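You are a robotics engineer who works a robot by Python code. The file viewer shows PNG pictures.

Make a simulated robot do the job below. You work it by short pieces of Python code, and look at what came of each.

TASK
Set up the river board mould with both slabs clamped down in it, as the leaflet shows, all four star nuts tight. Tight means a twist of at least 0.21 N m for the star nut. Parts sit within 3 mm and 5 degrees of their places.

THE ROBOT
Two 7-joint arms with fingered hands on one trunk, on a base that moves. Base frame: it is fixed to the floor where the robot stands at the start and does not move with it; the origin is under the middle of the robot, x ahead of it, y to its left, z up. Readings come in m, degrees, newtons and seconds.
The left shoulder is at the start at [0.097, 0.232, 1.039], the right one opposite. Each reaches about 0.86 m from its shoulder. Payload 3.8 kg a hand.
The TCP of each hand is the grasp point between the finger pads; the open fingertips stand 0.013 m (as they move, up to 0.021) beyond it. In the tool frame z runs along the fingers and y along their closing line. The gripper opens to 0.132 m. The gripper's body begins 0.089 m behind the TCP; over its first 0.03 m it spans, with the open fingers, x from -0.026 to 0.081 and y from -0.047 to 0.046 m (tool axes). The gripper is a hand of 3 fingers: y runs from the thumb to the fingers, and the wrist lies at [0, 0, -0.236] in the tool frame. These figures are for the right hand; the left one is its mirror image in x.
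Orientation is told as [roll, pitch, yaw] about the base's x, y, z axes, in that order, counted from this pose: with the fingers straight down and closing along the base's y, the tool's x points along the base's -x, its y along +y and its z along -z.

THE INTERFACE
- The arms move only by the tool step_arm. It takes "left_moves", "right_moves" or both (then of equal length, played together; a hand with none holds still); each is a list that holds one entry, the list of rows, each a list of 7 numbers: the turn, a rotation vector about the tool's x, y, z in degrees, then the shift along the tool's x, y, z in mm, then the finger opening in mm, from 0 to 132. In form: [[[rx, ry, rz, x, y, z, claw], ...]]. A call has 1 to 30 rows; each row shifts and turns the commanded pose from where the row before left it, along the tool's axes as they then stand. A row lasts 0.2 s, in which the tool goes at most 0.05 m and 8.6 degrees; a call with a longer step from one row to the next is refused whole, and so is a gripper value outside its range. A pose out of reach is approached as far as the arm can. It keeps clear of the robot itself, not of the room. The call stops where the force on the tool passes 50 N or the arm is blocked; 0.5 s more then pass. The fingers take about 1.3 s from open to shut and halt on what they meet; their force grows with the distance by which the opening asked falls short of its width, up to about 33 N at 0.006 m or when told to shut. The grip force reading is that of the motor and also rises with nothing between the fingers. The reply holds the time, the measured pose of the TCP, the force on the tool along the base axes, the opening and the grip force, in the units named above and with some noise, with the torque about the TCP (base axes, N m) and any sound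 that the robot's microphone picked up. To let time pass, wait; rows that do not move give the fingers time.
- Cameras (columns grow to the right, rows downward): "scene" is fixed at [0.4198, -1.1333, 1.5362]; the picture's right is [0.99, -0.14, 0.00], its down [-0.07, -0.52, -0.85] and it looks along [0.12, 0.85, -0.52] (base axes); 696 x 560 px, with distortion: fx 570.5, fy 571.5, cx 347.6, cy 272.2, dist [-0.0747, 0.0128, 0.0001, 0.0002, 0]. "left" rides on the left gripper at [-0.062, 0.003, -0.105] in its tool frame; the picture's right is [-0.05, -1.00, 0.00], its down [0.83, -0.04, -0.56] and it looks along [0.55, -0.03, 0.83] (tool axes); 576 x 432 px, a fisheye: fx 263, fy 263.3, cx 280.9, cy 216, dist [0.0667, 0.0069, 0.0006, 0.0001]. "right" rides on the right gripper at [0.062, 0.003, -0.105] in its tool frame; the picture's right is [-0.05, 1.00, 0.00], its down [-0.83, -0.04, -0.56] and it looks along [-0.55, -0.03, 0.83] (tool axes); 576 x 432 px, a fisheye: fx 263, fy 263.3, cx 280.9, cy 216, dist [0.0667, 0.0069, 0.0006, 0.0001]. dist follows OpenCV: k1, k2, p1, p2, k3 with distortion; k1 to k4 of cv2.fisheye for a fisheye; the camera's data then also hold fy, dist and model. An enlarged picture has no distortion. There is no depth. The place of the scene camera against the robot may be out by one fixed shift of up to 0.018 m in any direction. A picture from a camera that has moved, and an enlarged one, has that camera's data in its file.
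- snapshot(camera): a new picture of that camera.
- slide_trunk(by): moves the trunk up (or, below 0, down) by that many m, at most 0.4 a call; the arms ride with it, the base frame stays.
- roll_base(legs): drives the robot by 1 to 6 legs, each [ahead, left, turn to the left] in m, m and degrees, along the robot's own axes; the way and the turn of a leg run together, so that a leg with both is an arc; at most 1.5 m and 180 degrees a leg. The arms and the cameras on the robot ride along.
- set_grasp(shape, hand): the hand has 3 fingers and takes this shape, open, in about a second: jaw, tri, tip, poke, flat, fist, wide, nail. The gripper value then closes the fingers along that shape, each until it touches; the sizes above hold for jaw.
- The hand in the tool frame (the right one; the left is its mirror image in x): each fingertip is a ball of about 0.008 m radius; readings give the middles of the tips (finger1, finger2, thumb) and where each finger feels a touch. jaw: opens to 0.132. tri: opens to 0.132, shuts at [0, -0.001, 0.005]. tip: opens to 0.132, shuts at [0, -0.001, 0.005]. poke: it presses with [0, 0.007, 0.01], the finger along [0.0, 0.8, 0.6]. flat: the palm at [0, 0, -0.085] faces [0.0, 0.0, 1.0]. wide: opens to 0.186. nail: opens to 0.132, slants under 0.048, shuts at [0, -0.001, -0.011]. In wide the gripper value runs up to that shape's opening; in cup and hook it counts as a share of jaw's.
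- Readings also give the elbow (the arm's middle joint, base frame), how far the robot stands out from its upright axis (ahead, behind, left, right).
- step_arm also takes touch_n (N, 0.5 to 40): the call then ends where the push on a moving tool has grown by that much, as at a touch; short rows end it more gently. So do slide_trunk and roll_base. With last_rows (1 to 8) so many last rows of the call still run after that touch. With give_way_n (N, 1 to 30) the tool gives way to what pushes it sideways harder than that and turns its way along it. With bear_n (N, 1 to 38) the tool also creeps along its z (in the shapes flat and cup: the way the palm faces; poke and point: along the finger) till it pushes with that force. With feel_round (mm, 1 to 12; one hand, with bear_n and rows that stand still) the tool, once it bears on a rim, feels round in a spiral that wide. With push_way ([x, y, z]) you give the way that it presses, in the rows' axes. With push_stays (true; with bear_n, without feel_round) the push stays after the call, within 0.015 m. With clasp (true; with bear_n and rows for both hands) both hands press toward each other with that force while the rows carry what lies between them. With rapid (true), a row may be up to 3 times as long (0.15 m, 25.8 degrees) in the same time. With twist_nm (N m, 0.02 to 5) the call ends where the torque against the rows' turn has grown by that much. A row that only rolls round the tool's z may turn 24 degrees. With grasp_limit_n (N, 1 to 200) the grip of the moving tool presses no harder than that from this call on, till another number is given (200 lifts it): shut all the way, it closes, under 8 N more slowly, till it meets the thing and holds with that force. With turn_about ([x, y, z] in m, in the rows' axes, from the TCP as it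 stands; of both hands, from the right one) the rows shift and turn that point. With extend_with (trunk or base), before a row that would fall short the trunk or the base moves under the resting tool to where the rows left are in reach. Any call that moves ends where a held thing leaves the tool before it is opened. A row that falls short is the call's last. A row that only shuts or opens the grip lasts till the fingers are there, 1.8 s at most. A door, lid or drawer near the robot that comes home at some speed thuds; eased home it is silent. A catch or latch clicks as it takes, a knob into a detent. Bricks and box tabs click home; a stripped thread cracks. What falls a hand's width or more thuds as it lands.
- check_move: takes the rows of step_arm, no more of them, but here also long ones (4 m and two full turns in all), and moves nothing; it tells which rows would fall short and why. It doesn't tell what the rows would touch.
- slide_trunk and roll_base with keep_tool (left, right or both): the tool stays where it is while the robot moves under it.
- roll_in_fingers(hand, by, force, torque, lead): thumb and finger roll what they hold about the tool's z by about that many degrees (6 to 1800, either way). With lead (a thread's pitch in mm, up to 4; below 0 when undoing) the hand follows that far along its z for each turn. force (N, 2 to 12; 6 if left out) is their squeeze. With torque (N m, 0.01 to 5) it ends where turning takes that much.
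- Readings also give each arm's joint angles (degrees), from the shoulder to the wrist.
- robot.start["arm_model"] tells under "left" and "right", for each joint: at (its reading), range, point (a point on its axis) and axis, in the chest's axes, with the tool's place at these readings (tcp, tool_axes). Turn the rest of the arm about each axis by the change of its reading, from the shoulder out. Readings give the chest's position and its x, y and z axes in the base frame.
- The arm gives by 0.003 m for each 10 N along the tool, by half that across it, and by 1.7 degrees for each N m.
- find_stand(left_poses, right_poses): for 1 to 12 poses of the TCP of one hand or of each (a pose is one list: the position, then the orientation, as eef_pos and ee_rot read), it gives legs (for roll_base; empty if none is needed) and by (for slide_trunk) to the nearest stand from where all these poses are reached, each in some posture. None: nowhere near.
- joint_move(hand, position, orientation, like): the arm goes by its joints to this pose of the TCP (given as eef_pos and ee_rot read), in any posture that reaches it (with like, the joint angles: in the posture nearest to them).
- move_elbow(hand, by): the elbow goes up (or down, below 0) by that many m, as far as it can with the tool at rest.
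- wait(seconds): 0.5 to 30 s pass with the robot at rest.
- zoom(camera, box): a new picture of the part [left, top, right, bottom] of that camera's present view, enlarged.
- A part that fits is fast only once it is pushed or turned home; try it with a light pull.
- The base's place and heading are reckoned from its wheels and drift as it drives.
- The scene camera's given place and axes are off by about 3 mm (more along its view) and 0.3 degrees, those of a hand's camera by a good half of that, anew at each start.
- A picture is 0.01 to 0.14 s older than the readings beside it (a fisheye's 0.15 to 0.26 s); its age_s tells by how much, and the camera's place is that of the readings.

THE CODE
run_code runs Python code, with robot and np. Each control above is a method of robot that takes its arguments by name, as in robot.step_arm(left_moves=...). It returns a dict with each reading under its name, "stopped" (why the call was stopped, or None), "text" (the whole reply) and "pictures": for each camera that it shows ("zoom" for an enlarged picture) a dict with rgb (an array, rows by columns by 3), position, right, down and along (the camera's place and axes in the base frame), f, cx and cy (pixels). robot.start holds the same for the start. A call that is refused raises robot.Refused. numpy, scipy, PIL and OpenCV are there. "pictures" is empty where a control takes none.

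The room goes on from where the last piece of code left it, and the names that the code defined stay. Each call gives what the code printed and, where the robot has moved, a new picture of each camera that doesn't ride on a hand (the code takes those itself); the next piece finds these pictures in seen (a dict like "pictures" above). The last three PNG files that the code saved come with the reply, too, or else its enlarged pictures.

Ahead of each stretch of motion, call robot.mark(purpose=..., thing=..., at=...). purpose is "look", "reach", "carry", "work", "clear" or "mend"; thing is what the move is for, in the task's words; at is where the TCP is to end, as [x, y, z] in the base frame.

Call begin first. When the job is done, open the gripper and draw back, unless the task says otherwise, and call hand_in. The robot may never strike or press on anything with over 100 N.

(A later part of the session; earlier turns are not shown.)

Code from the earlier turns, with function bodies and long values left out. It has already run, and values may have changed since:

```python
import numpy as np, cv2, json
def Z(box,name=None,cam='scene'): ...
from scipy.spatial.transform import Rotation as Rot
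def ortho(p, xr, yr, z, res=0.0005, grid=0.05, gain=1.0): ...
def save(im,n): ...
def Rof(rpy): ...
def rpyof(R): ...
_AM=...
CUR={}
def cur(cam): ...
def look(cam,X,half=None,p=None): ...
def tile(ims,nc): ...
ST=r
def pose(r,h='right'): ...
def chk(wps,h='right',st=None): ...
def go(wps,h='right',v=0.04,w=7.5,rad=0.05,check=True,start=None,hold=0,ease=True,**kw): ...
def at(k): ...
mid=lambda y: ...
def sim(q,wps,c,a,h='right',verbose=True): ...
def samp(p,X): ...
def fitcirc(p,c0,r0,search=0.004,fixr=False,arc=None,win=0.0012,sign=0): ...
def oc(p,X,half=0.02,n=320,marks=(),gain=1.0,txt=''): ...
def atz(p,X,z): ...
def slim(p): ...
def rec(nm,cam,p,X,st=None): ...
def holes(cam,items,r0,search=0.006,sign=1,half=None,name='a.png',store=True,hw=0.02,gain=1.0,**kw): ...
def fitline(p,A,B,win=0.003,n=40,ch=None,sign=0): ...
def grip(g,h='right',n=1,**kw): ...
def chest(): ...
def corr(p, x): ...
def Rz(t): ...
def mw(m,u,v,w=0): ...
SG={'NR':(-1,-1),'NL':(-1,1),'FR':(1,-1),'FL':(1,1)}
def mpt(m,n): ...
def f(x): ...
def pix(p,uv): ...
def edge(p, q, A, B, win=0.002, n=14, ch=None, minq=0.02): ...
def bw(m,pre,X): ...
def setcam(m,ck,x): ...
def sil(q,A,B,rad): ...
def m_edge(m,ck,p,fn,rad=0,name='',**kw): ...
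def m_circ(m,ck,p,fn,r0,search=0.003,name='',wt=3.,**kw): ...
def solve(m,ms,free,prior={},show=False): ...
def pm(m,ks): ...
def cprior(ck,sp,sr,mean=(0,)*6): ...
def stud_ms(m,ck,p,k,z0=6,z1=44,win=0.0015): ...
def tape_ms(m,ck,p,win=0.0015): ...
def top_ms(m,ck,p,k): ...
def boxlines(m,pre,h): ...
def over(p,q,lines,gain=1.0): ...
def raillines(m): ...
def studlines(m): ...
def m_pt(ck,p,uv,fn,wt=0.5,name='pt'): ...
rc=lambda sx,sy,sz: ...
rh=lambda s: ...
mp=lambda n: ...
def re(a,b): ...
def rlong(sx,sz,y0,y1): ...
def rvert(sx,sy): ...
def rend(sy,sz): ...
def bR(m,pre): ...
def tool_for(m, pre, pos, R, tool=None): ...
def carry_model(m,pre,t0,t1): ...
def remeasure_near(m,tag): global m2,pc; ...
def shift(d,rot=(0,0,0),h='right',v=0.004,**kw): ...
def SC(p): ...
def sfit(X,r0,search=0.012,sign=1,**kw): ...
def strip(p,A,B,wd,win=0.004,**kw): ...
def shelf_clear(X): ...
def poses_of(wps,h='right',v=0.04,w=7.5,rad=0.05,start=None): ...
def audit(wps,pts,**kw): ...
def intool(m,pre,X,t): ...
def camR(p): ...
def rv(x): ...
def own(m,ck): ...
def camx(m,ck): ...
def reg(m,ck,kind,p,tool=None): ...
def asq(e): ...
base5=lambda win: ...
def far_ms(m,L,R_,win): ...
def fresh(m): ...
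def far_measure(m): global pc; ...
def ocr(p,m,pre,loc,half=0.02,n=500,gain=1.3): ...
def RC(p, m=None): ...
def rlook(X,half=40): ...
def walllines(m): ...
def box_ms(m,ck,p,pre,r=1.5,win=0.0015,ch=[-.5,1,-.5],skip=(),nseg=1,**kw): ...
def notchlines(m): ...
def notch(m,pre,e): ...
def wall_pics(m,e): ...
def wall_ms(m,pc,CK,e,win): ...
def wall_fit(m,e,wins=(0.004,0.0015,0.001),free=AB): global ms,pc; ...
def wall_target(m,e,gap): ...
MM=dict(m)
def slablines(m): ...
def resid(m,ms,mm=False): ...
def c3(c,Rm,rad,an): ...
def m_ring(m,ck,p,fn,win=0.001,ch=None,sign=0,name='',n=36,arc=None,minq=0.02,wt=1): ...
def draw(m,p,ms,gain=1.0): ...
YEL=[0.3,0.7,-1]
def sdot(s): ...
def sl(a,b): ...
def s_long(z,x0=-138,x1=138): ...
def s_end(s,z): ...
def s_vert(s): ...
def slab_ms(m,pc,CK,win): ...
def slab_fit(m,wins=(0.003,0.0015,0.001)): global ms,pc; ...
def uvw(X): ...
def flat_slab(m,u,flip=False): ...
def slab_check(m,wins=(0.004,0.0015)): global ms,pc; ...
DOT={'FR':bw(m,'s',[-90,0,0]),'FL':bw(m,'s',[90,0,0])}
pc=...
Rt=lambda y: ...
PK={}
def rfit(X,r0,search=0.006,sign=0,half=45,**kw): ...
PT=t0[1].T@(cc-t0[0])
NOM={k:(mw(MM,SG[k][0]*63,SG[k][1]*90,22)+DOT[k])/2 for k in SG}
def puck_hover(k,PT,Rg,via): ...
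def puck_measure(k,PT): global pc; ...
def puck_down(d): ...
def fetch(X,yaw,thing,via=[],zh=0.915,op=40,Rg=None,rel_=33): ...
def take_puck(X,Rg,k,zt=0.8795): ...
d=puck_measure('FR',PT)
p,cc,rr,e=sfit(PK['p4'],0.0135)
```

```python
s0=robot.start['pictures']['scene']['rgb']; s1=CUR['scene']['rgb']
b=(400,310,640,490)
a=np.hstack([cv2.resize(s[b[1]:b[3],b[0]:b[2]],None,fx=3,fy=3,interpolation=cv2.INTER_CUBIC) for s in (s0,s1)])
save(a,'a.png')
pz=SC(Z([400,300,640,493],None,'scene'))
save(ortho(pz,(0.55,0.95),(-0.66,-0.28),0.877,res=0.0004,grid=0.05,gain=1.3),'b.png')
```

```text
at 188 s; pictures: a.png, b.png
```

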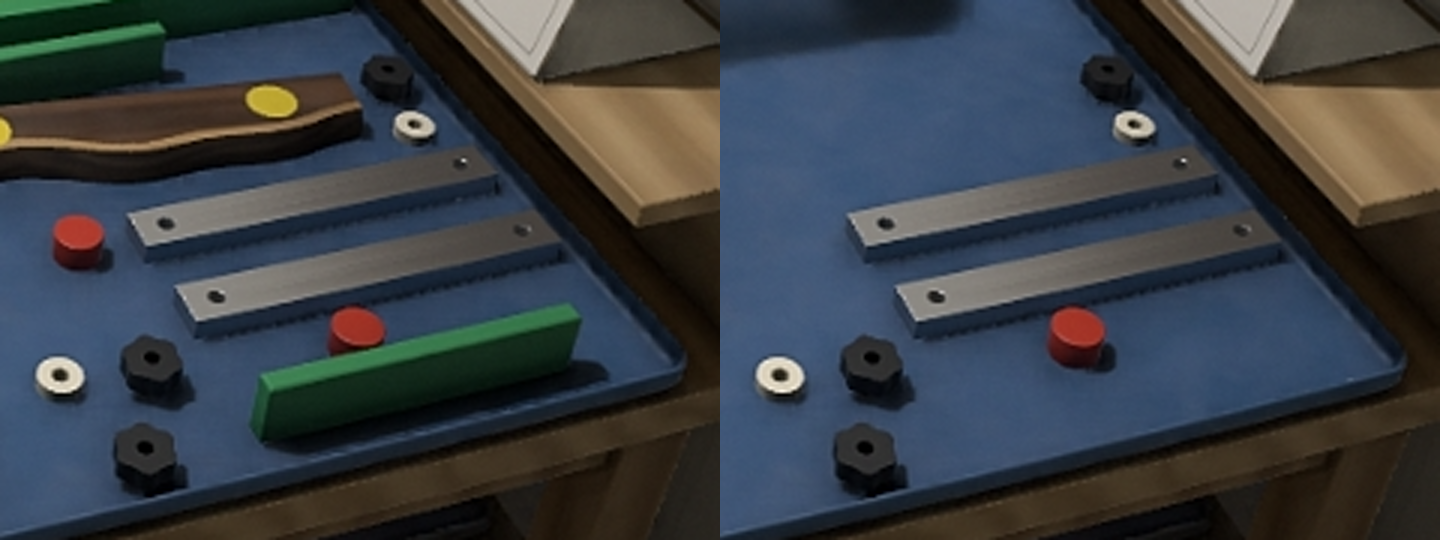

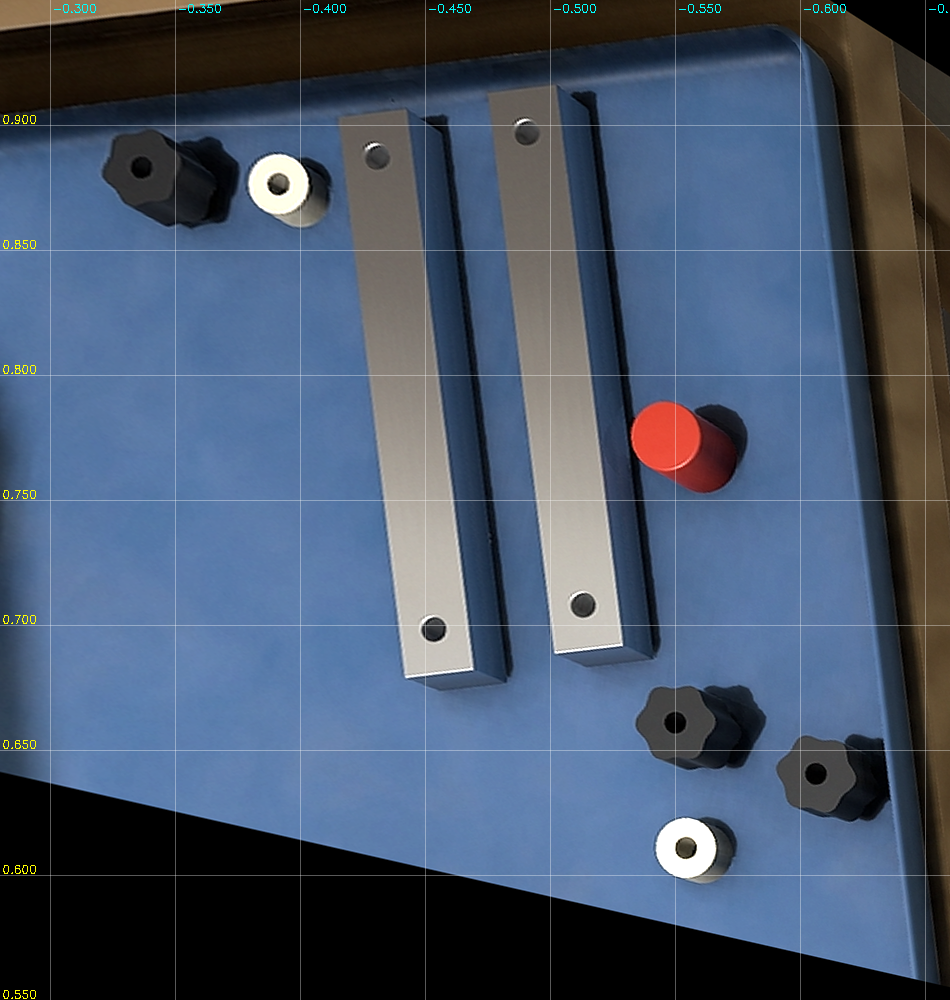

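```python
Rg=Rof([0,0,-80])
print(chk([((0.647,0.075,0.988),[0,0,23]),((0.70,-0.2,0.985),[0,0,-25]),((0.7736,-0.5497,0.955),Rg),((0.7736,-0.5497,0.8795),Rg)]))
r=fetch(PK['p4'],-80,'red puck',via=[((0.70,-0.18,0.99),Rof([0,0,-20]),40)])
cur('right'); p,cc,rr,e=rfit(PK['p4'],0.0135); print(cc,rr,e)
save(tile([oc(p,cc,0.03,400,[cc]),RC(CUR['right'])['rgb']],2),'a.png')
```

```text
every row is in reach
right fingertips at the last pose, as now bent (base frame): [[0.788, -0.535, 0.874], [0.789, -0.559, 0.874], [0.755, -0.553, 0.875]]
t 189.4 pos [0.6469 0.0754 0.9178] rot [0.3, 0.0, 23.0] F [0.5, 0.6, 0.6] M [-0.04, -0.02, -0.03] w 0.032 gf 0.0 q [89.1, 47.2, -62.7, 96.5, 84.8, -94.8, -19.3] stopped: None
   > right joints allow a turn about the tool's z of: [190.0, -150.0]
   tips [[0.0118, 0.0245, 0.0053], [-0.0115, 0.0239, 0.0049], [-0.0007, -0.0255, 0.0041]]
t 193.5 pos [ 0.7739 -0.5508  0.9136] rot [0.2, -0.1, -80.2] F [0.4, -0.2, -0.1] M [0.02, 0.0, 0.03] w 0.0386 gf 0.0 q [49.5, 108.5, -65.1, 65.3, 120.7, -70.7, -14.2] stopped: None
   > right joints allow a turn about the tool's z of: [180.0, -150.0]
[ 0.77   -0.5522  0.881 ] 0.013838772413408267 0.05061536749570873
at 194 s; pictures: scene, a.png
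```

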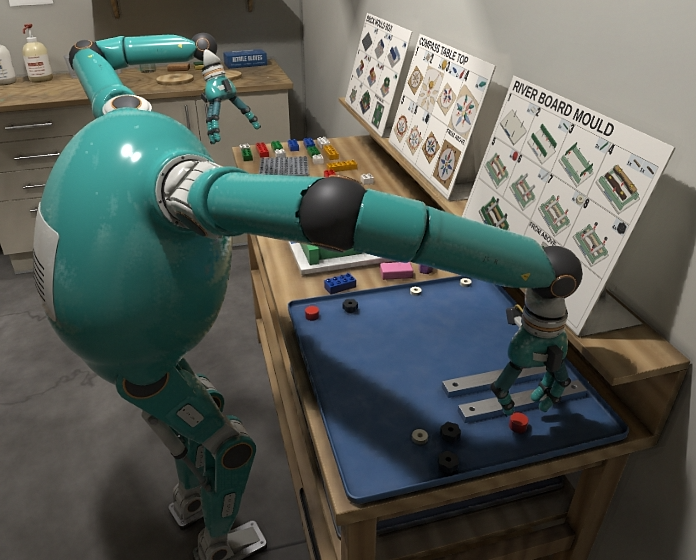

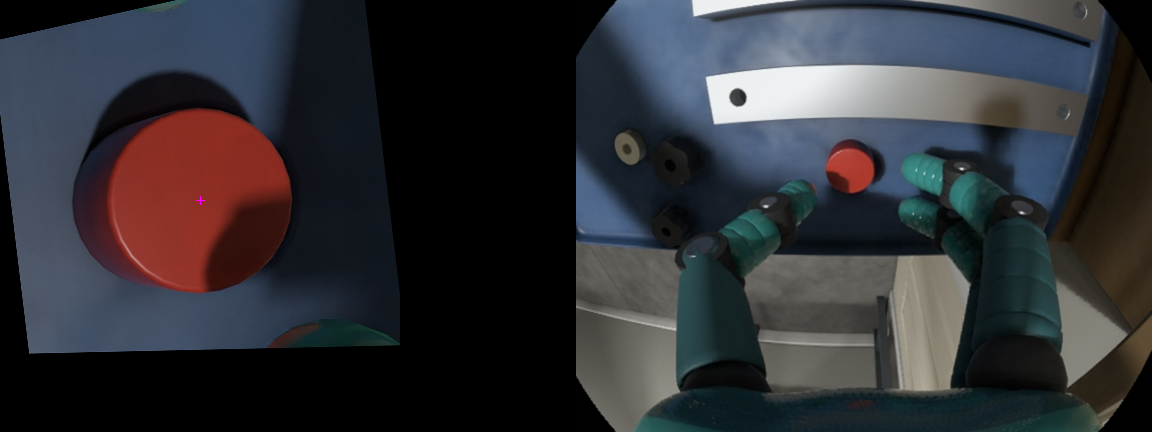

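```python
rc_=RC(CUR['right'])
PB={'h1n':look('right',(0.697,-0.452,0.877),35,rc_),'h1f':look('right',(0.886,-0.431,0.877),35,rc_),'h2n':look('right',(0.706,-0.514,0.877),45,rc_),'h2f':look('right',(0.896,-0.491,0.877),40,rc_),'n3':look('right',(0.645,-0.553,0.875),55,rc_)}
save(tile([p['rgb'] for p in PB.values()],3),'b.png')
PBt=pose(ST)
take_puck(cc,Rg,'NL')
p,R=pose(ST)
r=puck_hover('NL',PT,Rof([0,0,-7]),[((p[0],p[1],0.93),R),((0.68,-0.25,0.99),Rof([0,0,-45]))])
d=puck_measure('NL',PT)
```

```text
puck [ 0.77   -0.5521  0.881 ] 0.013827063441226244 0.03631188203093508
t 195.4 pos [ 0.7668 -0.551   0.8799] rot [-0.1, 0.0, -79.8] F [-0.4, -0.4, 0.5] M [-0.01, 0.02, 0.01] w 0.037 gf 0.0 q [46.6, 107.0, -66.8, 66.4, 122.2, -65.9, -14.9] stopped: None
   > right joints allow a turn about the tool's z of: [180.0, -150.0]
t 196.8 pos [ 0.7667 -0.5511  0.8802] rot [-0.1, 0.0, -79.8] F [-0.2, -0.2, 0.3] M [-0.01, 0.01, 0.04] w 0.019 gf 14.2 q [46.6, 107.0, -66.8, 66.4, 122.2, -65.9, -14.9] stopped: None
   > right_touch: [[0.009, 0.0143, 0.0045], [-0.0081, 0.015, 0.0049], [0.0007, -0.011, 0.0035]]
   > right joints allow a turn about the tool's z of: [180.0, -150.0]
   tips [[0.0123, 0.018, 0.0047], [-0.0121, 0.0194, 0.0047], [-0.0002, -0.0169, 0.0045]]
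t 202.3 pos [0.4983 0.2367 0.9464] rot [0.5, 0.2, -6.9] F [-0.3, 0.2, -0.3] M [0.02, -0.01, 0.0] w 0.0188 gf 13.9 q [103.5, 18.0, -67.7, 81.8, 86.9, -94.8, 28.2] stopped: None
   > right_touch: [[0.0088, 0.0134, 0.0051], [-0.0079, 0.0154, 0.0051], [0.0006, -0.0109, 0.004]]
   > right joints allow a turn about the tool's z of: [140.0, -200.0]
px=500.49(0.21)  py=238.54(0.11)  pz=947.43(0.19)
L32.x=-0.29(0.39)  L32.y=0.13(0.42)  L32.z=0.00(0.41)  L32.a=0.06(0.06)  L32.b=0.02(0.06)  L32.c=0.00(0.06)  R32.x=1.71(0.14)  R32.y=-1.49(0.09)  R32.z=-1.88(0.35)  R32.a=0.05(0.10)  R32.b=-0.15(0.11)  R32.c=0.02(0.11)
to go (mm) [ -4.6551  -2.1445 -27.422 ]
at 202 s; pictures: scene, b.png, a.png
```

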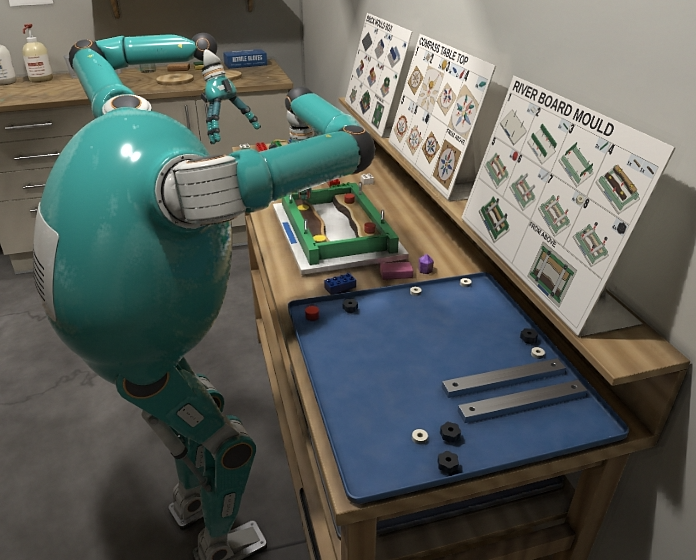

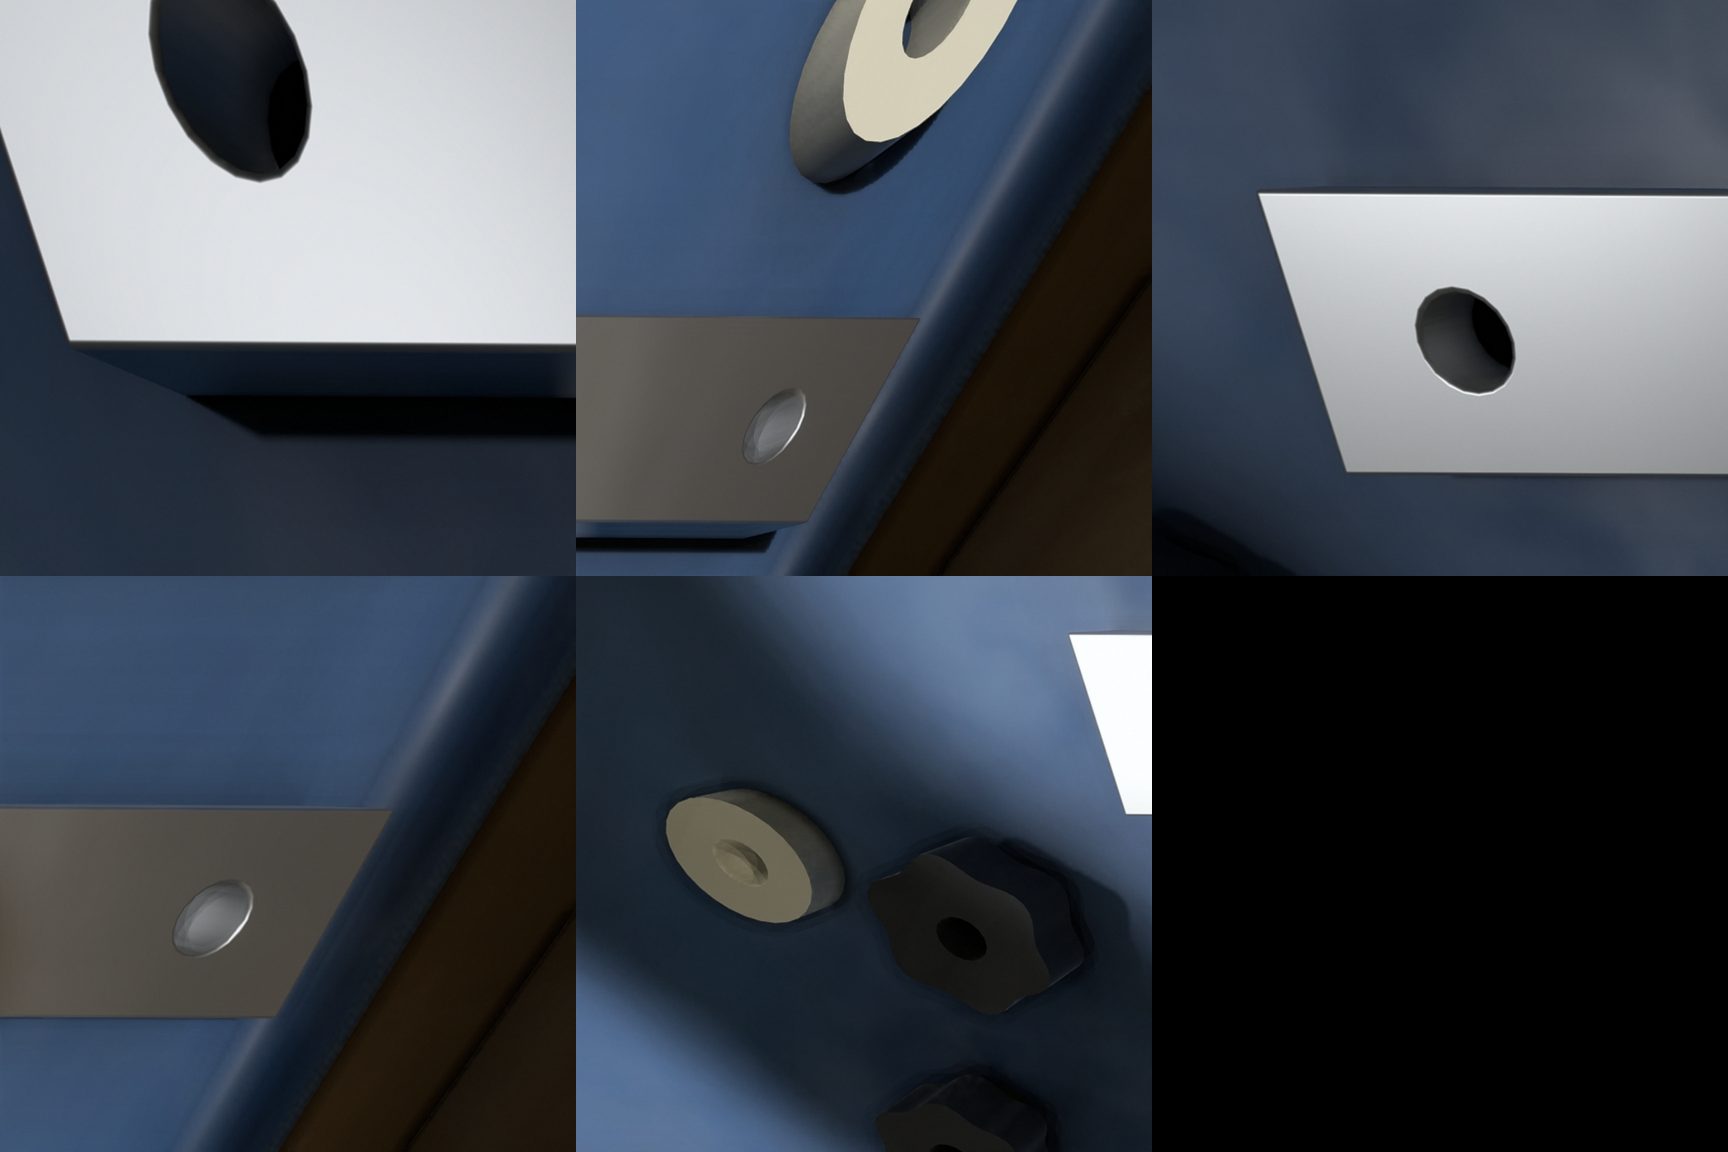

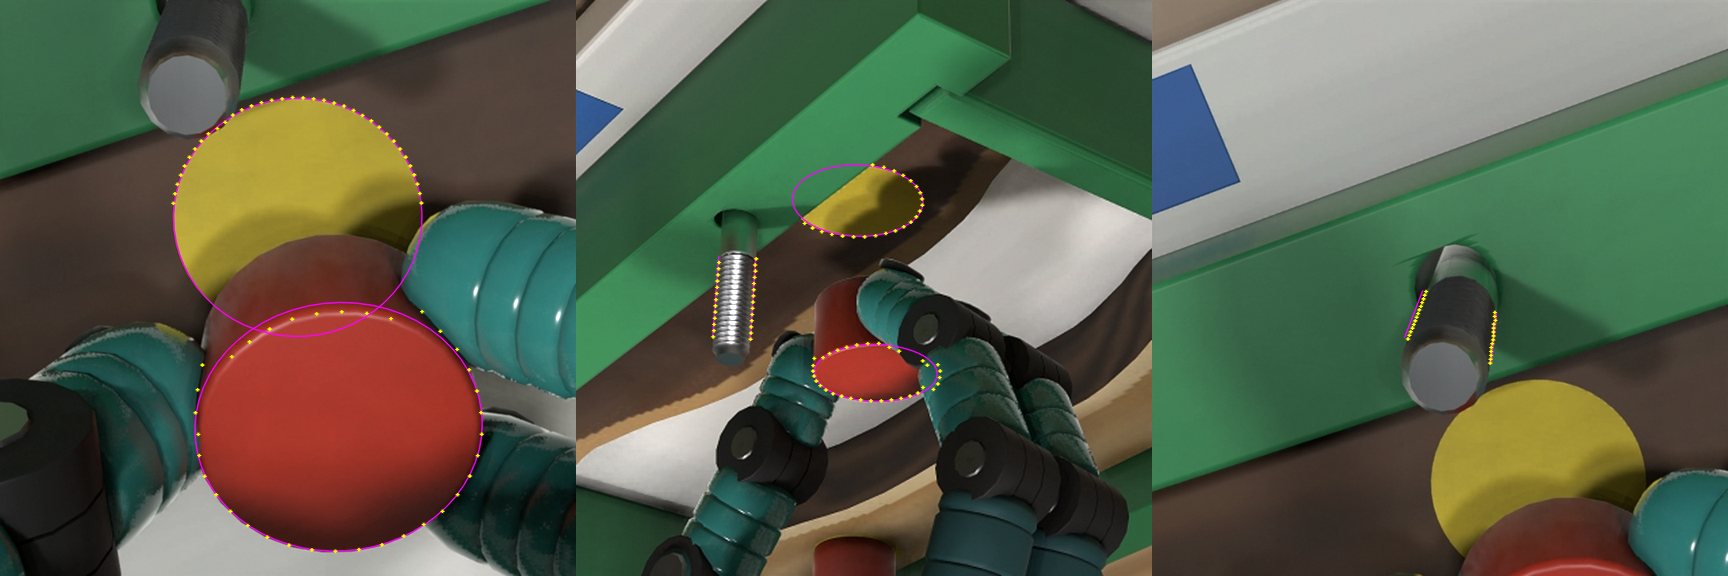

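```python
def puck_measure(k,PT):
    global pc,mp
    t0=pose(ST); cur('right'); m=dict(MM); L,R_,prr=fresh(m); prr.update(cprior(R_,1.2,.12)); rc_=RC(CUR['right'])
    pc={'R':look('right',DOT[k]+[0,0,0.02],62,rc_),'L':look('left',DOT[k]+[0,0,0.025],42),'R2':look('right',mw(m,SG[k][0]*95,SG[k][1]*90,50),60,rc_)}
    o=(t0[0]+t0[1]@PT)*1000; m.update(px=o[0],py=o[1],pz=o[2],pyaw=0.,prx=0.,pry=0.)
    top=lambda m:(bw(m,'p',[0,0,-0.3]),bR(m,'p'),0.0137); dot=lambda m:(DOT[k],np.eye(3),0.0154)
    az=np.degrees(np.arctan2(*(rc_['position']-DOT[k])[[1,0]]))
    for win in(0.003,0.002,0.0012):
        ms=m_ring(m,R_,pc['R'],dot,win,YEL,-1,'dot',arc=(az-80,az+80),minq=0.03)+m_ring(m,R_,pc['R'],top,win,None,0,'top')+m_ring(m,L,pc['L'],top,win,None,0,'top')+m_ring(m,L,pc['L'],dot,win,YEL,-1,'dot',minq=0.04)
        ms+=stud_ms(m,R_,pc['R2'],k,50,70,win)+stud_ms(m,L,pc['L'],k,50,70,win)
        m=solve(m,ms,[],{**prr,'px':(o[0],2),'py':(o[1],2),'pz':(o[2],1),'prx':(0,5),'pry':(0,5)})
    pm(m,['px','py','pz','prx','pry']); pm(m,prr); d=NOM[k]-bw(m,'p',[0,0,-18]); print('foot to go (mm)',d*1000,'top',1000*(NOM[k]+[0,0,0.018]-bw(m,'p',[0,0,0])))
    mp=m
    save(tile([draw(m,p,ms,1.2) for p in pc.values()],3),'a.png'); return d
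d=puck_measure('NL',PT)
print({k:round(v,2) for k,v in MM.items() if k[0] in 'AB' and len(k)<5}); print(uvw(NOM['NL']),uvw(DOT['NL']))
```

```text
px=500.40(0.21)  py=238.53(0.12)  pz=947.48(0.20)  prx=0.11(0.73)  pry=0.15(0.62)
L33.x=-0.34(0.40)  L33.y=0.18(0.42)  L33.z=0.02(0.41)  L33.a=0.06(0.06)  L33.b=0.02(0.06)  L33.c=0.01(0.06)  R33.x=1.74(0.14)  R33.y=-1.52(0.09)  R33.z=-2.06(0.39)  R33.a=0.05(0.10)  R33.b=-0.16(0.11)  R33.c=0.01(0.11)
foot to go (mm) [ -4.5153  -2.1702 -27.4682] top [ -4.5615  -2.1357 -27.4681]
{'Ax': 476.05, 'Ay': 143.04, 'Az': np.float64(920.01), 'Ayaw': 97.86, 'Arx': 0.0, 'Ary': 0.0, 'AL': 343.2, 'AW': 22.0, 'AH': 40.0, 'Bx': 665.29, 'By': 169.9, 'Bz': np.float64(920.01), 'Byaw': 98.03, 'Brx': 0.0, 'Bry': 0.0, 'BL': 343.2, 'BW': 22.0, 'BH': 40.0}
[-62.8223  89.3195  22.    ] [-62.6445  88.639   22.    ]
at 202 s; pictures: a.png
```

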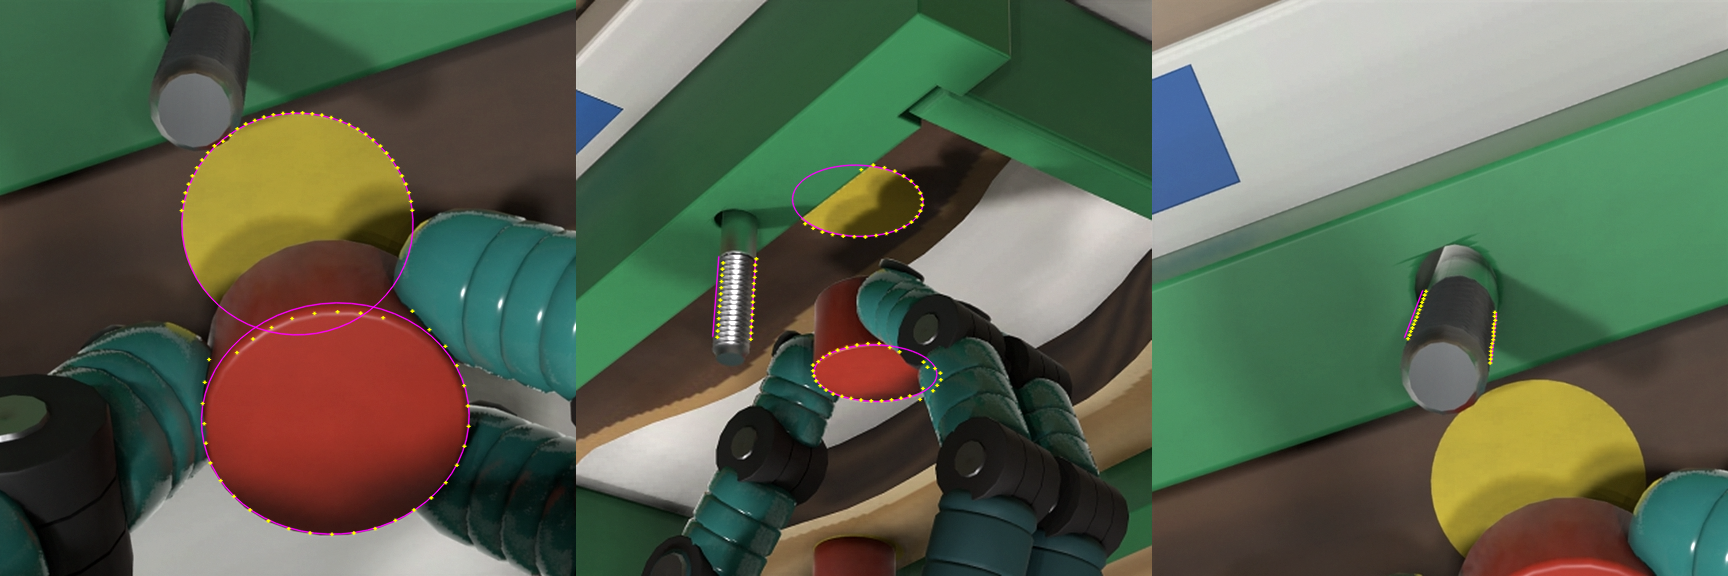

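```python
r=puck_down(d)
d=puck_measure('NL',PT)
```

```text
t 204.6 pos [0.4945 0.2306 0.9185] rot [0.5, 0.2, -6.9] F [-0.2, -0.1, 0.3] M [0.03, 0.04, 0.0] w 0.0188 gf 14.4 q [101.4, 18.1, -70.4, 83.6, 85.6, -91.8, 29.4] stopped: stopped in row 9 (right hand): the force on the tool changed by as much as was asked; the commanded pose now lies on the row's line, as far along as the tool got
   > right_touch: [[0.0089, 0.0131, 0.0056], [-0.009, 0.0142, 0.0058], [-0.0002, -0.0104, 0.0041]]
   > right joints allow a turn about the tool's z of: [150.0, -200.0]
   > stopped in row 9 (right hand): the force on the tool changed by as much as was asked; the commanded pose now lies on the row's line, as far along as the tool got
px=494.64(0.22)  py=234.40(0.14)  pz=921.31(0.50)  prx=0.45(0.66)  pry=0.58(0.57)
L34.x=-0.17(0.41)  L34.y=0.06(0.44)  L34.z=0.05(0.43)  L34.a=0.01(0.07)  L34.b=0.01(0.07)  L34.c=0.00(0.06)  R34.x=-0.97(0.24)  R34.y=0.71(0.11)  R34.z=-0.02(0.60)  R34.a=-0.09(0.11)  R34.b=-0.02(0.12)  R34.c=-0.10(0.12)
foot to go (mm) [ 1.3785  1.8453 -1.297 ] top [ 1.1968  1.9874 -1.2955]
at 205 s; pictures: scene, a.png
```

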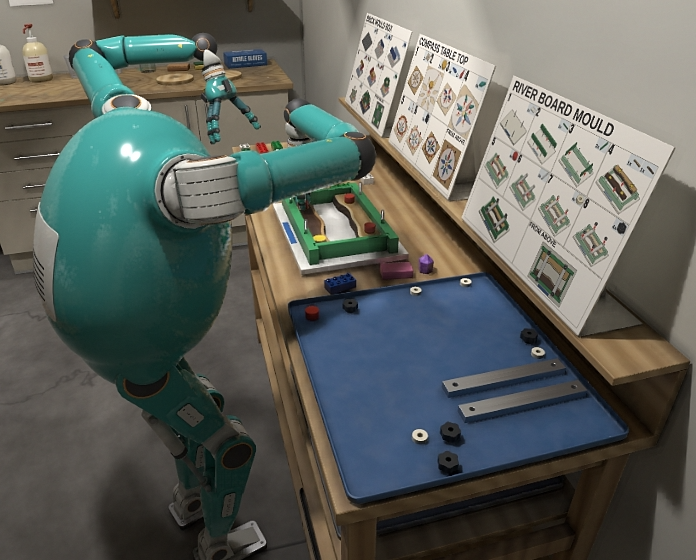

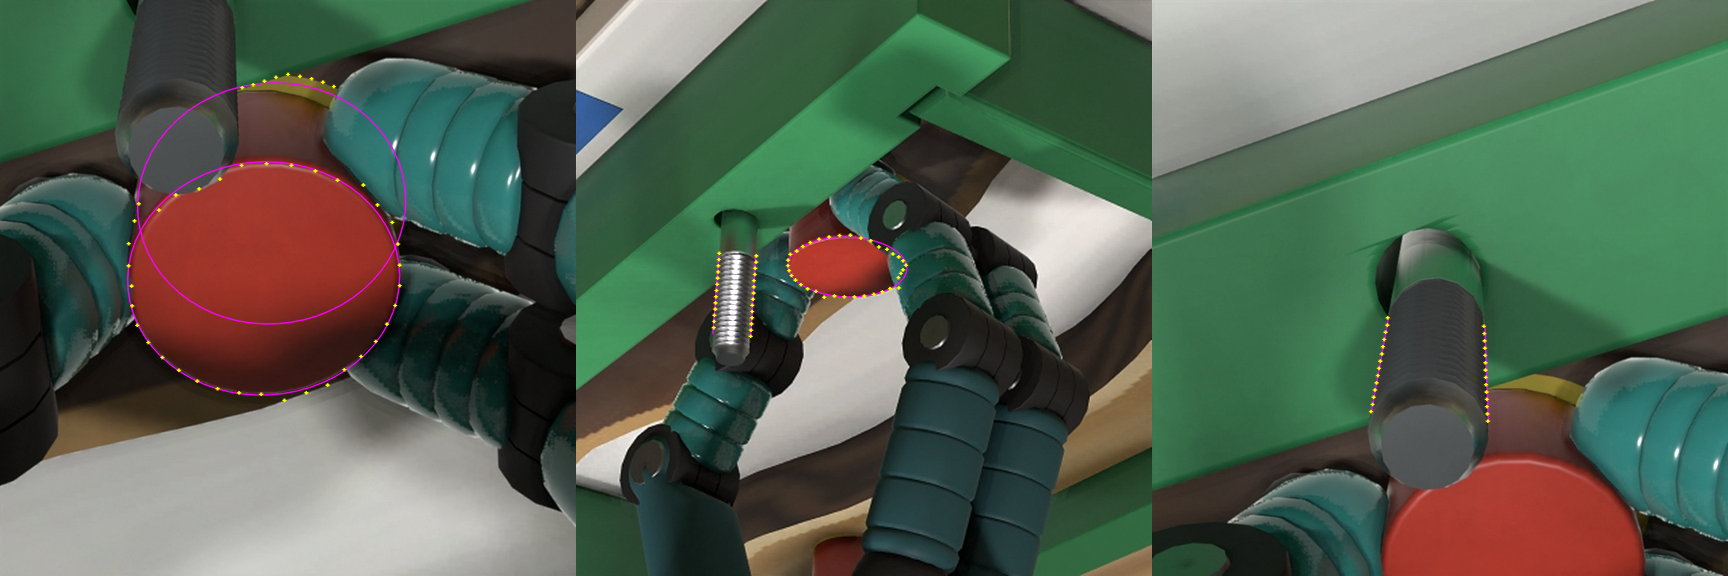

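```python
def puck_rest(k,PT,held=True):
    global pc,mp
    t0=pose(ST); cur('right'); m=dict(MM); L,R_,prr=fresh(m); prr.update(cprior(R_,1.5,.15)); rc_=RC(CUR['right'])
    pc={'R':look('right',DOT[k]+[0,0,0.02],62,rc_),'L':look('left',DOT[k]+[0,0,0.025],42),'R2':look('right',mw(m,SG[k][0]*95,SG[k][1]*90,60),60,rc_)}
    o=(t0[0]+t0[1]@PT)*1000; m.update(px=o[0],py=o[1],pz=920.,pyaw=0.,prx=0.,pry=0.)
    top=lambda m:(bw(m,'p',[0,0,-0.3]),bR(m,'p'),0.0137)
    tip=lambda m:(mpt(m,'s'+k),np.eye(3),0.0029)
    for win in(0.003,0.002,0.001):
        ms=m_ring(m,R_,pc['R'],top,win,None,0,'top')+m_ring(m,L,pc['L'],top,win,None,0,'top')
        ms+=stud_ms(m,R_,pc['R2'],k,50,70,win)+stud_ms(m,L,pc['L'],k,50,70,win)
        if win<0.0025: ms+=m_ring(m,R_,pc['R2'],tip,0.0008,None,0,'tip')
        m=solve(m,ms,[],{**prr,'px':(o[0],3),'py':(o[1],3),'pz':(920,0.15)})
    pm(m,['px','py','pz']); pm(m,prr); d=NOM[k]-bw(m,'p',[0,0,-18]); print('to go (mm)',d*1000,'uv',uvw(bw(m,'p',[0,0,0])))
    mp=m
    save(tile([draw(m,p,ms,1.2) for p in pc.values()],3),'a.png'); return d
d=puck_rest('NL',PT)
```

```text
px=494.93(0.16)  py=234.41(0.14)  pz=920.07(0.14)
L35.x=-0.33(0.41)  L35.y=0.22(0.43)  L35.z=-0.30(0.42)  L35.a=0.07(0.06)  L35.b=0.04(0.07)  L35.c=0.01(0.06)  R35.x=-0.84(0.22)  R35.y=0.68(0.12)  R35.z=-1.05(0.39)  R35.a=-0.07(0.14)  R35.b=0.09(0.14)  R35.c=-0.09(0.15)
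to go (mm) [ 0.9097  1.9775 -0.0599] uv [-63.997   87.487   40.0599]
at 205 s; pictures: a.png
```

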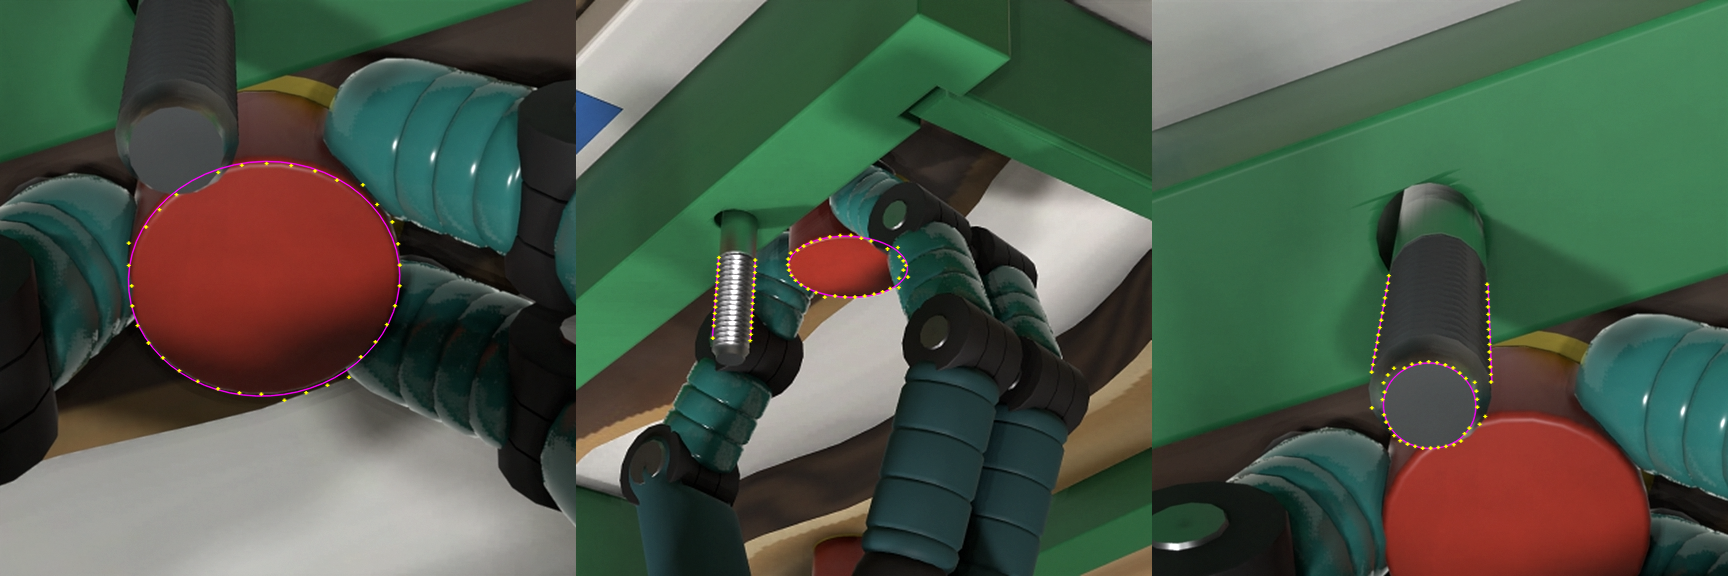

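```python
p,R=pose(ST)
r=go([(p+[d[0],d[1],0.0002],R)],v=0.002,hold=2)
d=puck_rest('NL',PT)
```

```text
t 205.5 pos [0.4935 0.2347 0.9188] rot [0.5, 0.2, -6.9] F [-0.9, 0.4, 0.5] M [-0.01, -0.03, 0.0] w 0.0188 gf 14.3 q [101.5, 17.7, -70.4, 82.9, 85.6, -91.8, 29.1] stopped: None
   > right_touch: [[0.0089, 0.0129, 0.0043], [-0.0079, 0.0145, 0.0054], [-0.0002, -0.0108, 0.0042]]
   > right joints allow a turn about the tool's z of: [140.0, -200.0]
px=495.28(0.16)  py=236.84(0.14)  pz=920.07(0.14)
L36.x=-0.37(0.40)  L36.y=0.26(0.43)  L36.z=-0.26(0.41)  L36.a=0.07(0.06)  L36.b=0.04(0.07)  L36.c=0.00(0.06)  R36.x=0.50(0.22)  R36.y=-0.96(0.13)  R36.z=-1.12(0.39)  R36.a=-0.06(0.14)  R36.b=0.09(0.14)  R36.c=-0.08(0.15)
to go (mm) [ 0.561  -0.4515 -0.0587] uv [-63.3153  89.8443  40.0587]
at 206 s; pictures: scene, a.png
```

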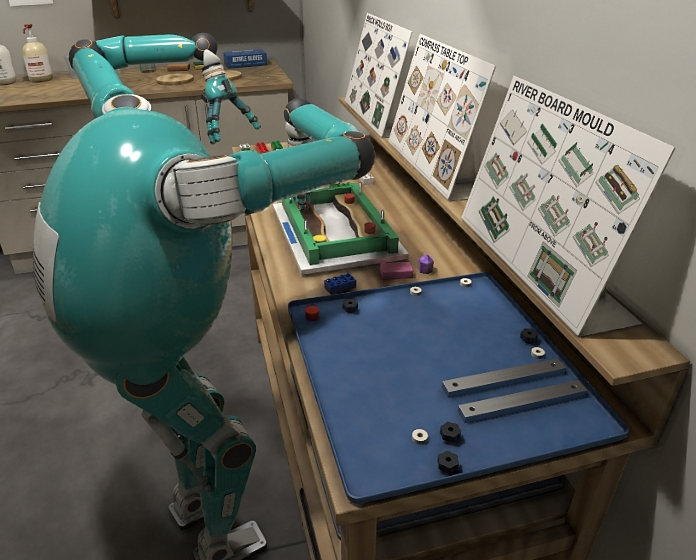

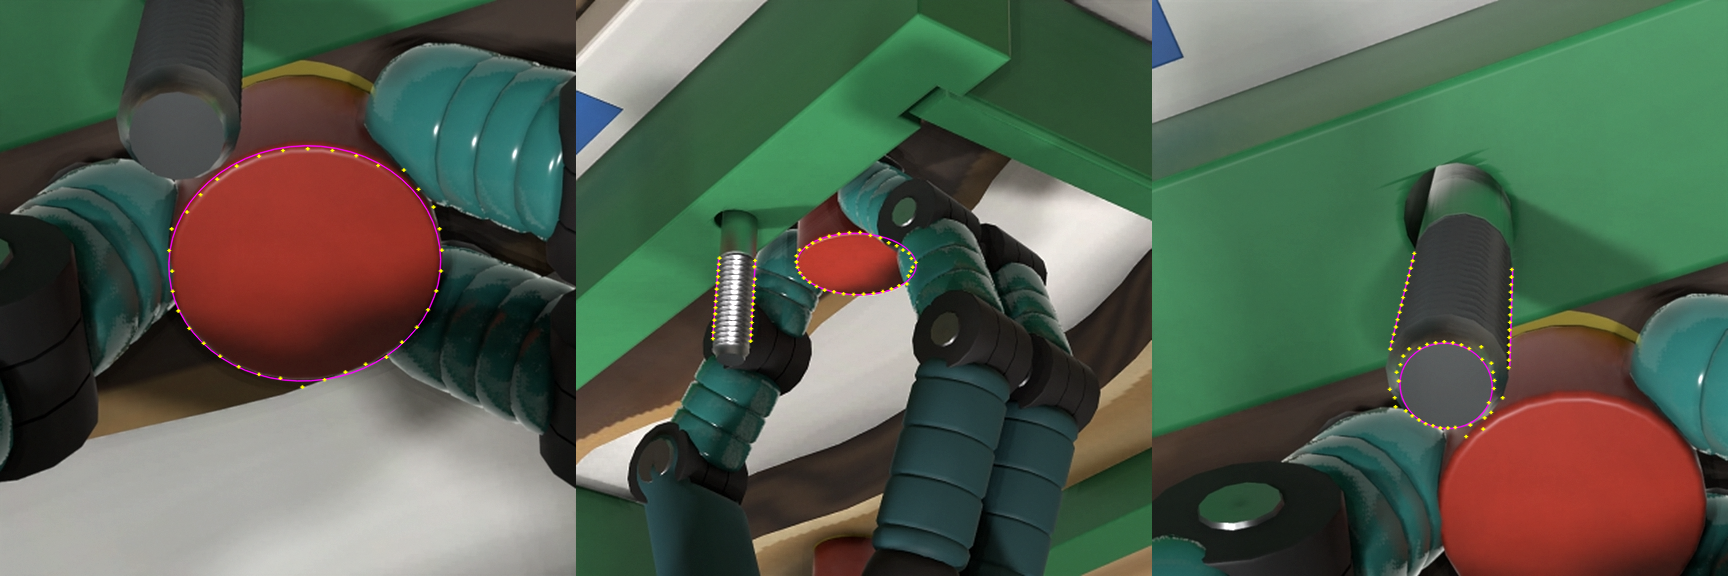

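```python
P1=np.array([0.4746,-0.2053,0.879])
c,a=chest(); print(c,a)
p0,R0=pose(ST)
def tiltR(yaw,t,az):
    # lean the wrist by t deg toward azimuth az
    ax=np.array([-np.sin(np.radians(az)),np.cos(np.radians(az)),0])
    return Rot.from_rotvec(ax*np.radians(t)).as_matrix()@Rof([0,0,yaw])
for t,az in [(18,13),(20,13),(22,13),(24,13),(26,13),(22,30),(22,45),(22,-5)]:
    Rg=tiltR(az,t,az)
    print(t,az,np.round(-Rg[:,2],2),chk([((p0[0],p0[1],0.988),R0),((0.56,-0.02,0.99),Rg),(P1+[0.02,0,0.06],Rg),(P1,Rg)])[:330])
pl,Rl=pose(ST,'left'); print(pl,rpyof(Rl))
for yaw in (-80,-50,-20):
    print('L',yaw,chk([((0.45,0.1,1.03),[0,0,yaw/2]),(P1+[0,0,0.1],[0,0,yaw]),(P1,[0,0,yaw])],'left')[:400])
```

```text
[ 0.1686 -0.0483  1.1531] [[ 0.8622 -0.4482  0.236 ]
 [ 0.4323  0.8939  0.1183]
 [-0.264   0.      0.9645]]
18 13 [0.3  0.07 0.95] every row is in reach
right fingertips at the last pose, as now bent (base frame): [[0.459, -0.192, 0.877], [0.481, -0.186, 0.87], [0.478, -0.223, 0.875]]
20 13 [0.33 0.08 0.94] every row is in reach
right fingertips at the last pose, as now bent (base frame): [[0.459, -0.192, 0.878], [0.481, -0.186, 0.87], [0.478, -0.223, 0.875]]
22 13 [0.37 0.08 0.93] every row is in reach
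right fingertips at the last pose, as now bent (base frame): [[0.459, -0.192, 0.878], [0.48, -0.187, 0.869], [0.478, -0.223, 0.875]]
24 13 [0.4  0.09 0.91] every row is in reach
right fingertips at the last pose, as now bent (base frame): [[0.459, -0.192, 0.879], [0.48, -0.187, 0.869], [0.478, -0.223, 0.875]]
26 13 [0.43 0.1  0.9 ] every row is in reach
right fingertips at the last pose, as now bent (base frame): [[0.459, -0.192, 0.879], [0.48, -0.187, 0.869], [0.478, -0.223, 0.875]]
22 30 [0.32 0.19 0.93] every row is in reach
right fingertips at the last pose, as now bent (base frame): [[0.455, -0.197, 0.878], [0.474, -0.186, 0.869], [0.483, -0.222, 0.875]]
22 45 [0.26 0.26 0.93] every row is in reach
right fingertips at the last pose, as now bent (base frame): [[0.453, -0.203, 0.878], [0.469, -0.187, 0.869], [0.486, -0.219, 0.875]]
22 -5 [ 0.37 -0.03  0.93] every row is in reach
right fingertips at the last pose, as now bent (base frame): [[0.464, -0.187, 0.878], [0.486, -0.189, 0.869], [0.472, -0.223, 0.875]]
[0.33   0.4209 1.0604] [ -0.3  25.4 131.1]
L -80 left hand would fall short: row 1, 2, 3 (row 1: the arm would meet the other arm; short by 0.131 m and 65.0 degrees; no clear posture reaches the last pose from here; it does with the base -0.071 m ahead and -0.071 to the left and the trunk moved by -0.3; it does with the tool turned by [-17.0, -25.0, 0.0] degrees about the base axes; with extend_with the robot looks for a place from which the row
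L -50 left hand would fall short: row 1, 2, 3 (row 1: the arm would meet the other arm; short by 0.125 m and 57.0 degrees; no clear posture reaches the last pose from here; it does with the base 0.0 m ahead and -0.2 to the left; it does with the tool turned by [-23.0, -19.0, 0.0] degrees about the base axes; with extend_with the robot looks for a place from which the rows are in reach)
left fingertips a
L -20 left hand would fall short: row 1, 2, 3 (row 1: the arm would meet the other arm; short by 0.117 m and 49.0 degrees; the last pose is in reach with the trunk moved by -0.3 m; with extend_with the robot looks for a place from which the rows are in reach)
left fingertips at the last pose, as now bent (base frame): [[0.513, -0.139, 0.872], [0.491, -0.131, 0.872], [0.452, -0.275, 0.873]]
at 206 s; pictures: scene
```

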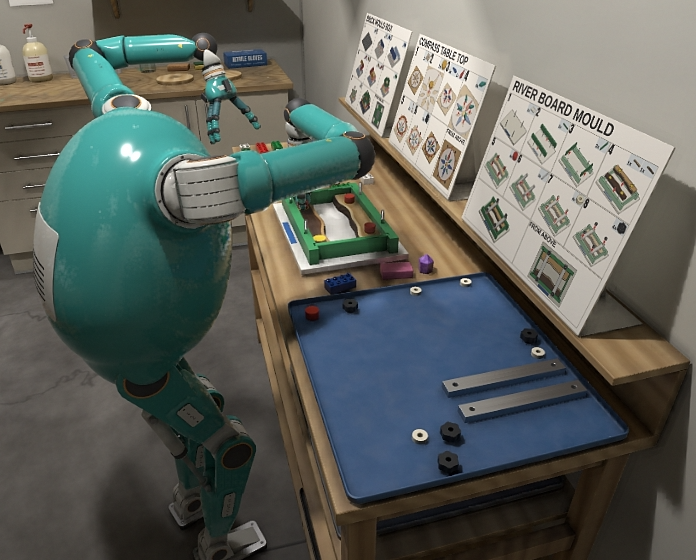

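```python
for t,az in [(10,13),(12,13),(14,13),(15,13),(16,13),(17,13),(14,0),(14,-20),(14,30),(16,30),(16,-20)]:
    Rg=tiltR(az,t,az)
    print(t,az,chk([((p0[0],p0[1],0.988),R0),((0.56,-0.02,0.99),tiltR(az,24,az)),(P1+[0.02,0,0.06],tiltR(az,24,az)),(P1,Rg)])[:230].replace('\n',' | '))
print(_AM['right']['rg'])
q=np.array(ST['right_joints'] if 'right_joints' in ST else [ST[k] for k in ST if 'joint' in k and 'right' in k][0],float); print(q)
Rg=tiltR(13,18,13)
sim(q,[((p0[0],p0[1],0.988),R0),((0.56,-0.02,0.99),Rg),(P1+[0.02,0,0.06],Rg),(P1,Rg),(P1+[0.02,0,0.06],Rg),((0.56,-0.02,0.99),Rg),(NOM['NR']+[0,0,0.018],Rg)],c,a)
```

```text
10 13 right hand would fall short: row 4 (row 4: joint 4 at its end (1 is at the shoulder); short by 0.03 m and 6.0 degrees; another posture of the arm reaches the last pose; with extend_with the robot looks for a place from which the r
12 13 right hand would fall short: row 4 (row 4: joint 4 at its end (1 is at the shoulder); short by 0.019 m and 4.0 degrees; another posture of the arm reaches the last pose; with extend_with the robot looks for a place from which the 
14 13 right hand would fall short: row 4 (row 4: joint 4 at its end (1 is at the shoulder); short by 0.018 m and 3.0 degrees; another posture of the arm reaches the last pose; with extend_with the robot looks for a place from which the 
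15 13 right hand would fall short: row 4 (row 4: joint 4 at its end (1 is at the shoulder); short by 0.008 m and 1.0 degrees; another posture of the arm reaches the last pose; with extend_with the robot looks for a place from which the 
16 13 right hand would fall short: row 4 (row 4: joint 4 at its end (1 is at the shoulder); short by 0.006 m and 1.0 degrees; another posture of the arm reaches the last pose; with extend_with the robot looks for a place from which the 
17 13 every row is in reach | right fingertips at the last pose, as now bent (base frame): [[0.459, -0.192, 0.877], [0.481, -0.186, 0.87], [0.478, -0.223, 0.875]]
14 0 right hand would fall short: row 4 (row 4: joint 4 at its end (1 is at the shoulder); short by 0.018 m and 3.0 degrees; another posture of the arm reaches the last pose; with extend_with the robot looks for a place from which the 
14 -20 every row is in reach | right fingertips at the last pose, as now bent (base frame): [[0.469, -0.185, 0.876], [0.491, -0.193, 0.871], [0.469, -0.222, 0.874]]
14 30 right hand would fall short: row 4 (row 4: joint 4 at its end (1 is at the shoulder); short by 0.018 m and 3.0 degrees; another posture of the arm reaches the last pose; with extend_with the robot looks for a place from which the 
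16 30 right hand would fall short: row 4 (row 4: joint 4, 6 at its end (1 is at the shoulder); short by 0.007 m and 1.0 degrees; another posture of the arm reaches the last pose; with extend_with the robot looks for a place from which t
16 -20 every row is in reach | right fingertips at the last pose, as now bent (base frame): [[0.469, -0.185, 0.877], [0.491, -0.193, 0.87], [0.468, -0.222, 0.874]]
[[ -66.  170.]
 [ -23.  147.]
 [-147.  147.]
 [   2.  144.]
 [-164.  164.]
 [-115.  115.]
 [-172.  172.]]
[101.5  17.7 -70.4  82.9  85.6 -91.8  29.1]
      [0.49 0.23 0.99] [108.  19. -66.  82.  91. -97.  29.] 0.1 [ 0.58 -0.05  1.18]
      [ 0.56 -0.02  0.99] [  86.   60.  -52.  111.  110. -104.   -3.] 0.1 [ 0.63 -0.3   1.15]
      [ 0.49 -0.21  0.94] [ 60.  99. -45. 142. 112. -85. -18.] 0.0 [ 0.52 -0.48  1.21]
      [ 0.47 -0.21  0.88] [ 39.  89. -33. 144.  99. -87. -12.] 0.2 [ 0.53 -0.48  1.14]
      [ 0.49 -0.21  0.94] [ 45.  94. -27. 141. 111. -91. -15.] 0.0 [ 0.53 -0.48  1.18]
      [ 0.56 -0.02  0.99] [  80.   55.  -43.  111.  107. -111.   -0.] 0.0 [ 0.63 -0.29  1.12]
      [0.52 0.06 0.92] [  80.   41.  -52.  106.   96. -104.    4.] 0.1 [ 0.63 -0.21  1.07]
at 206 s; pictures: scene
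```

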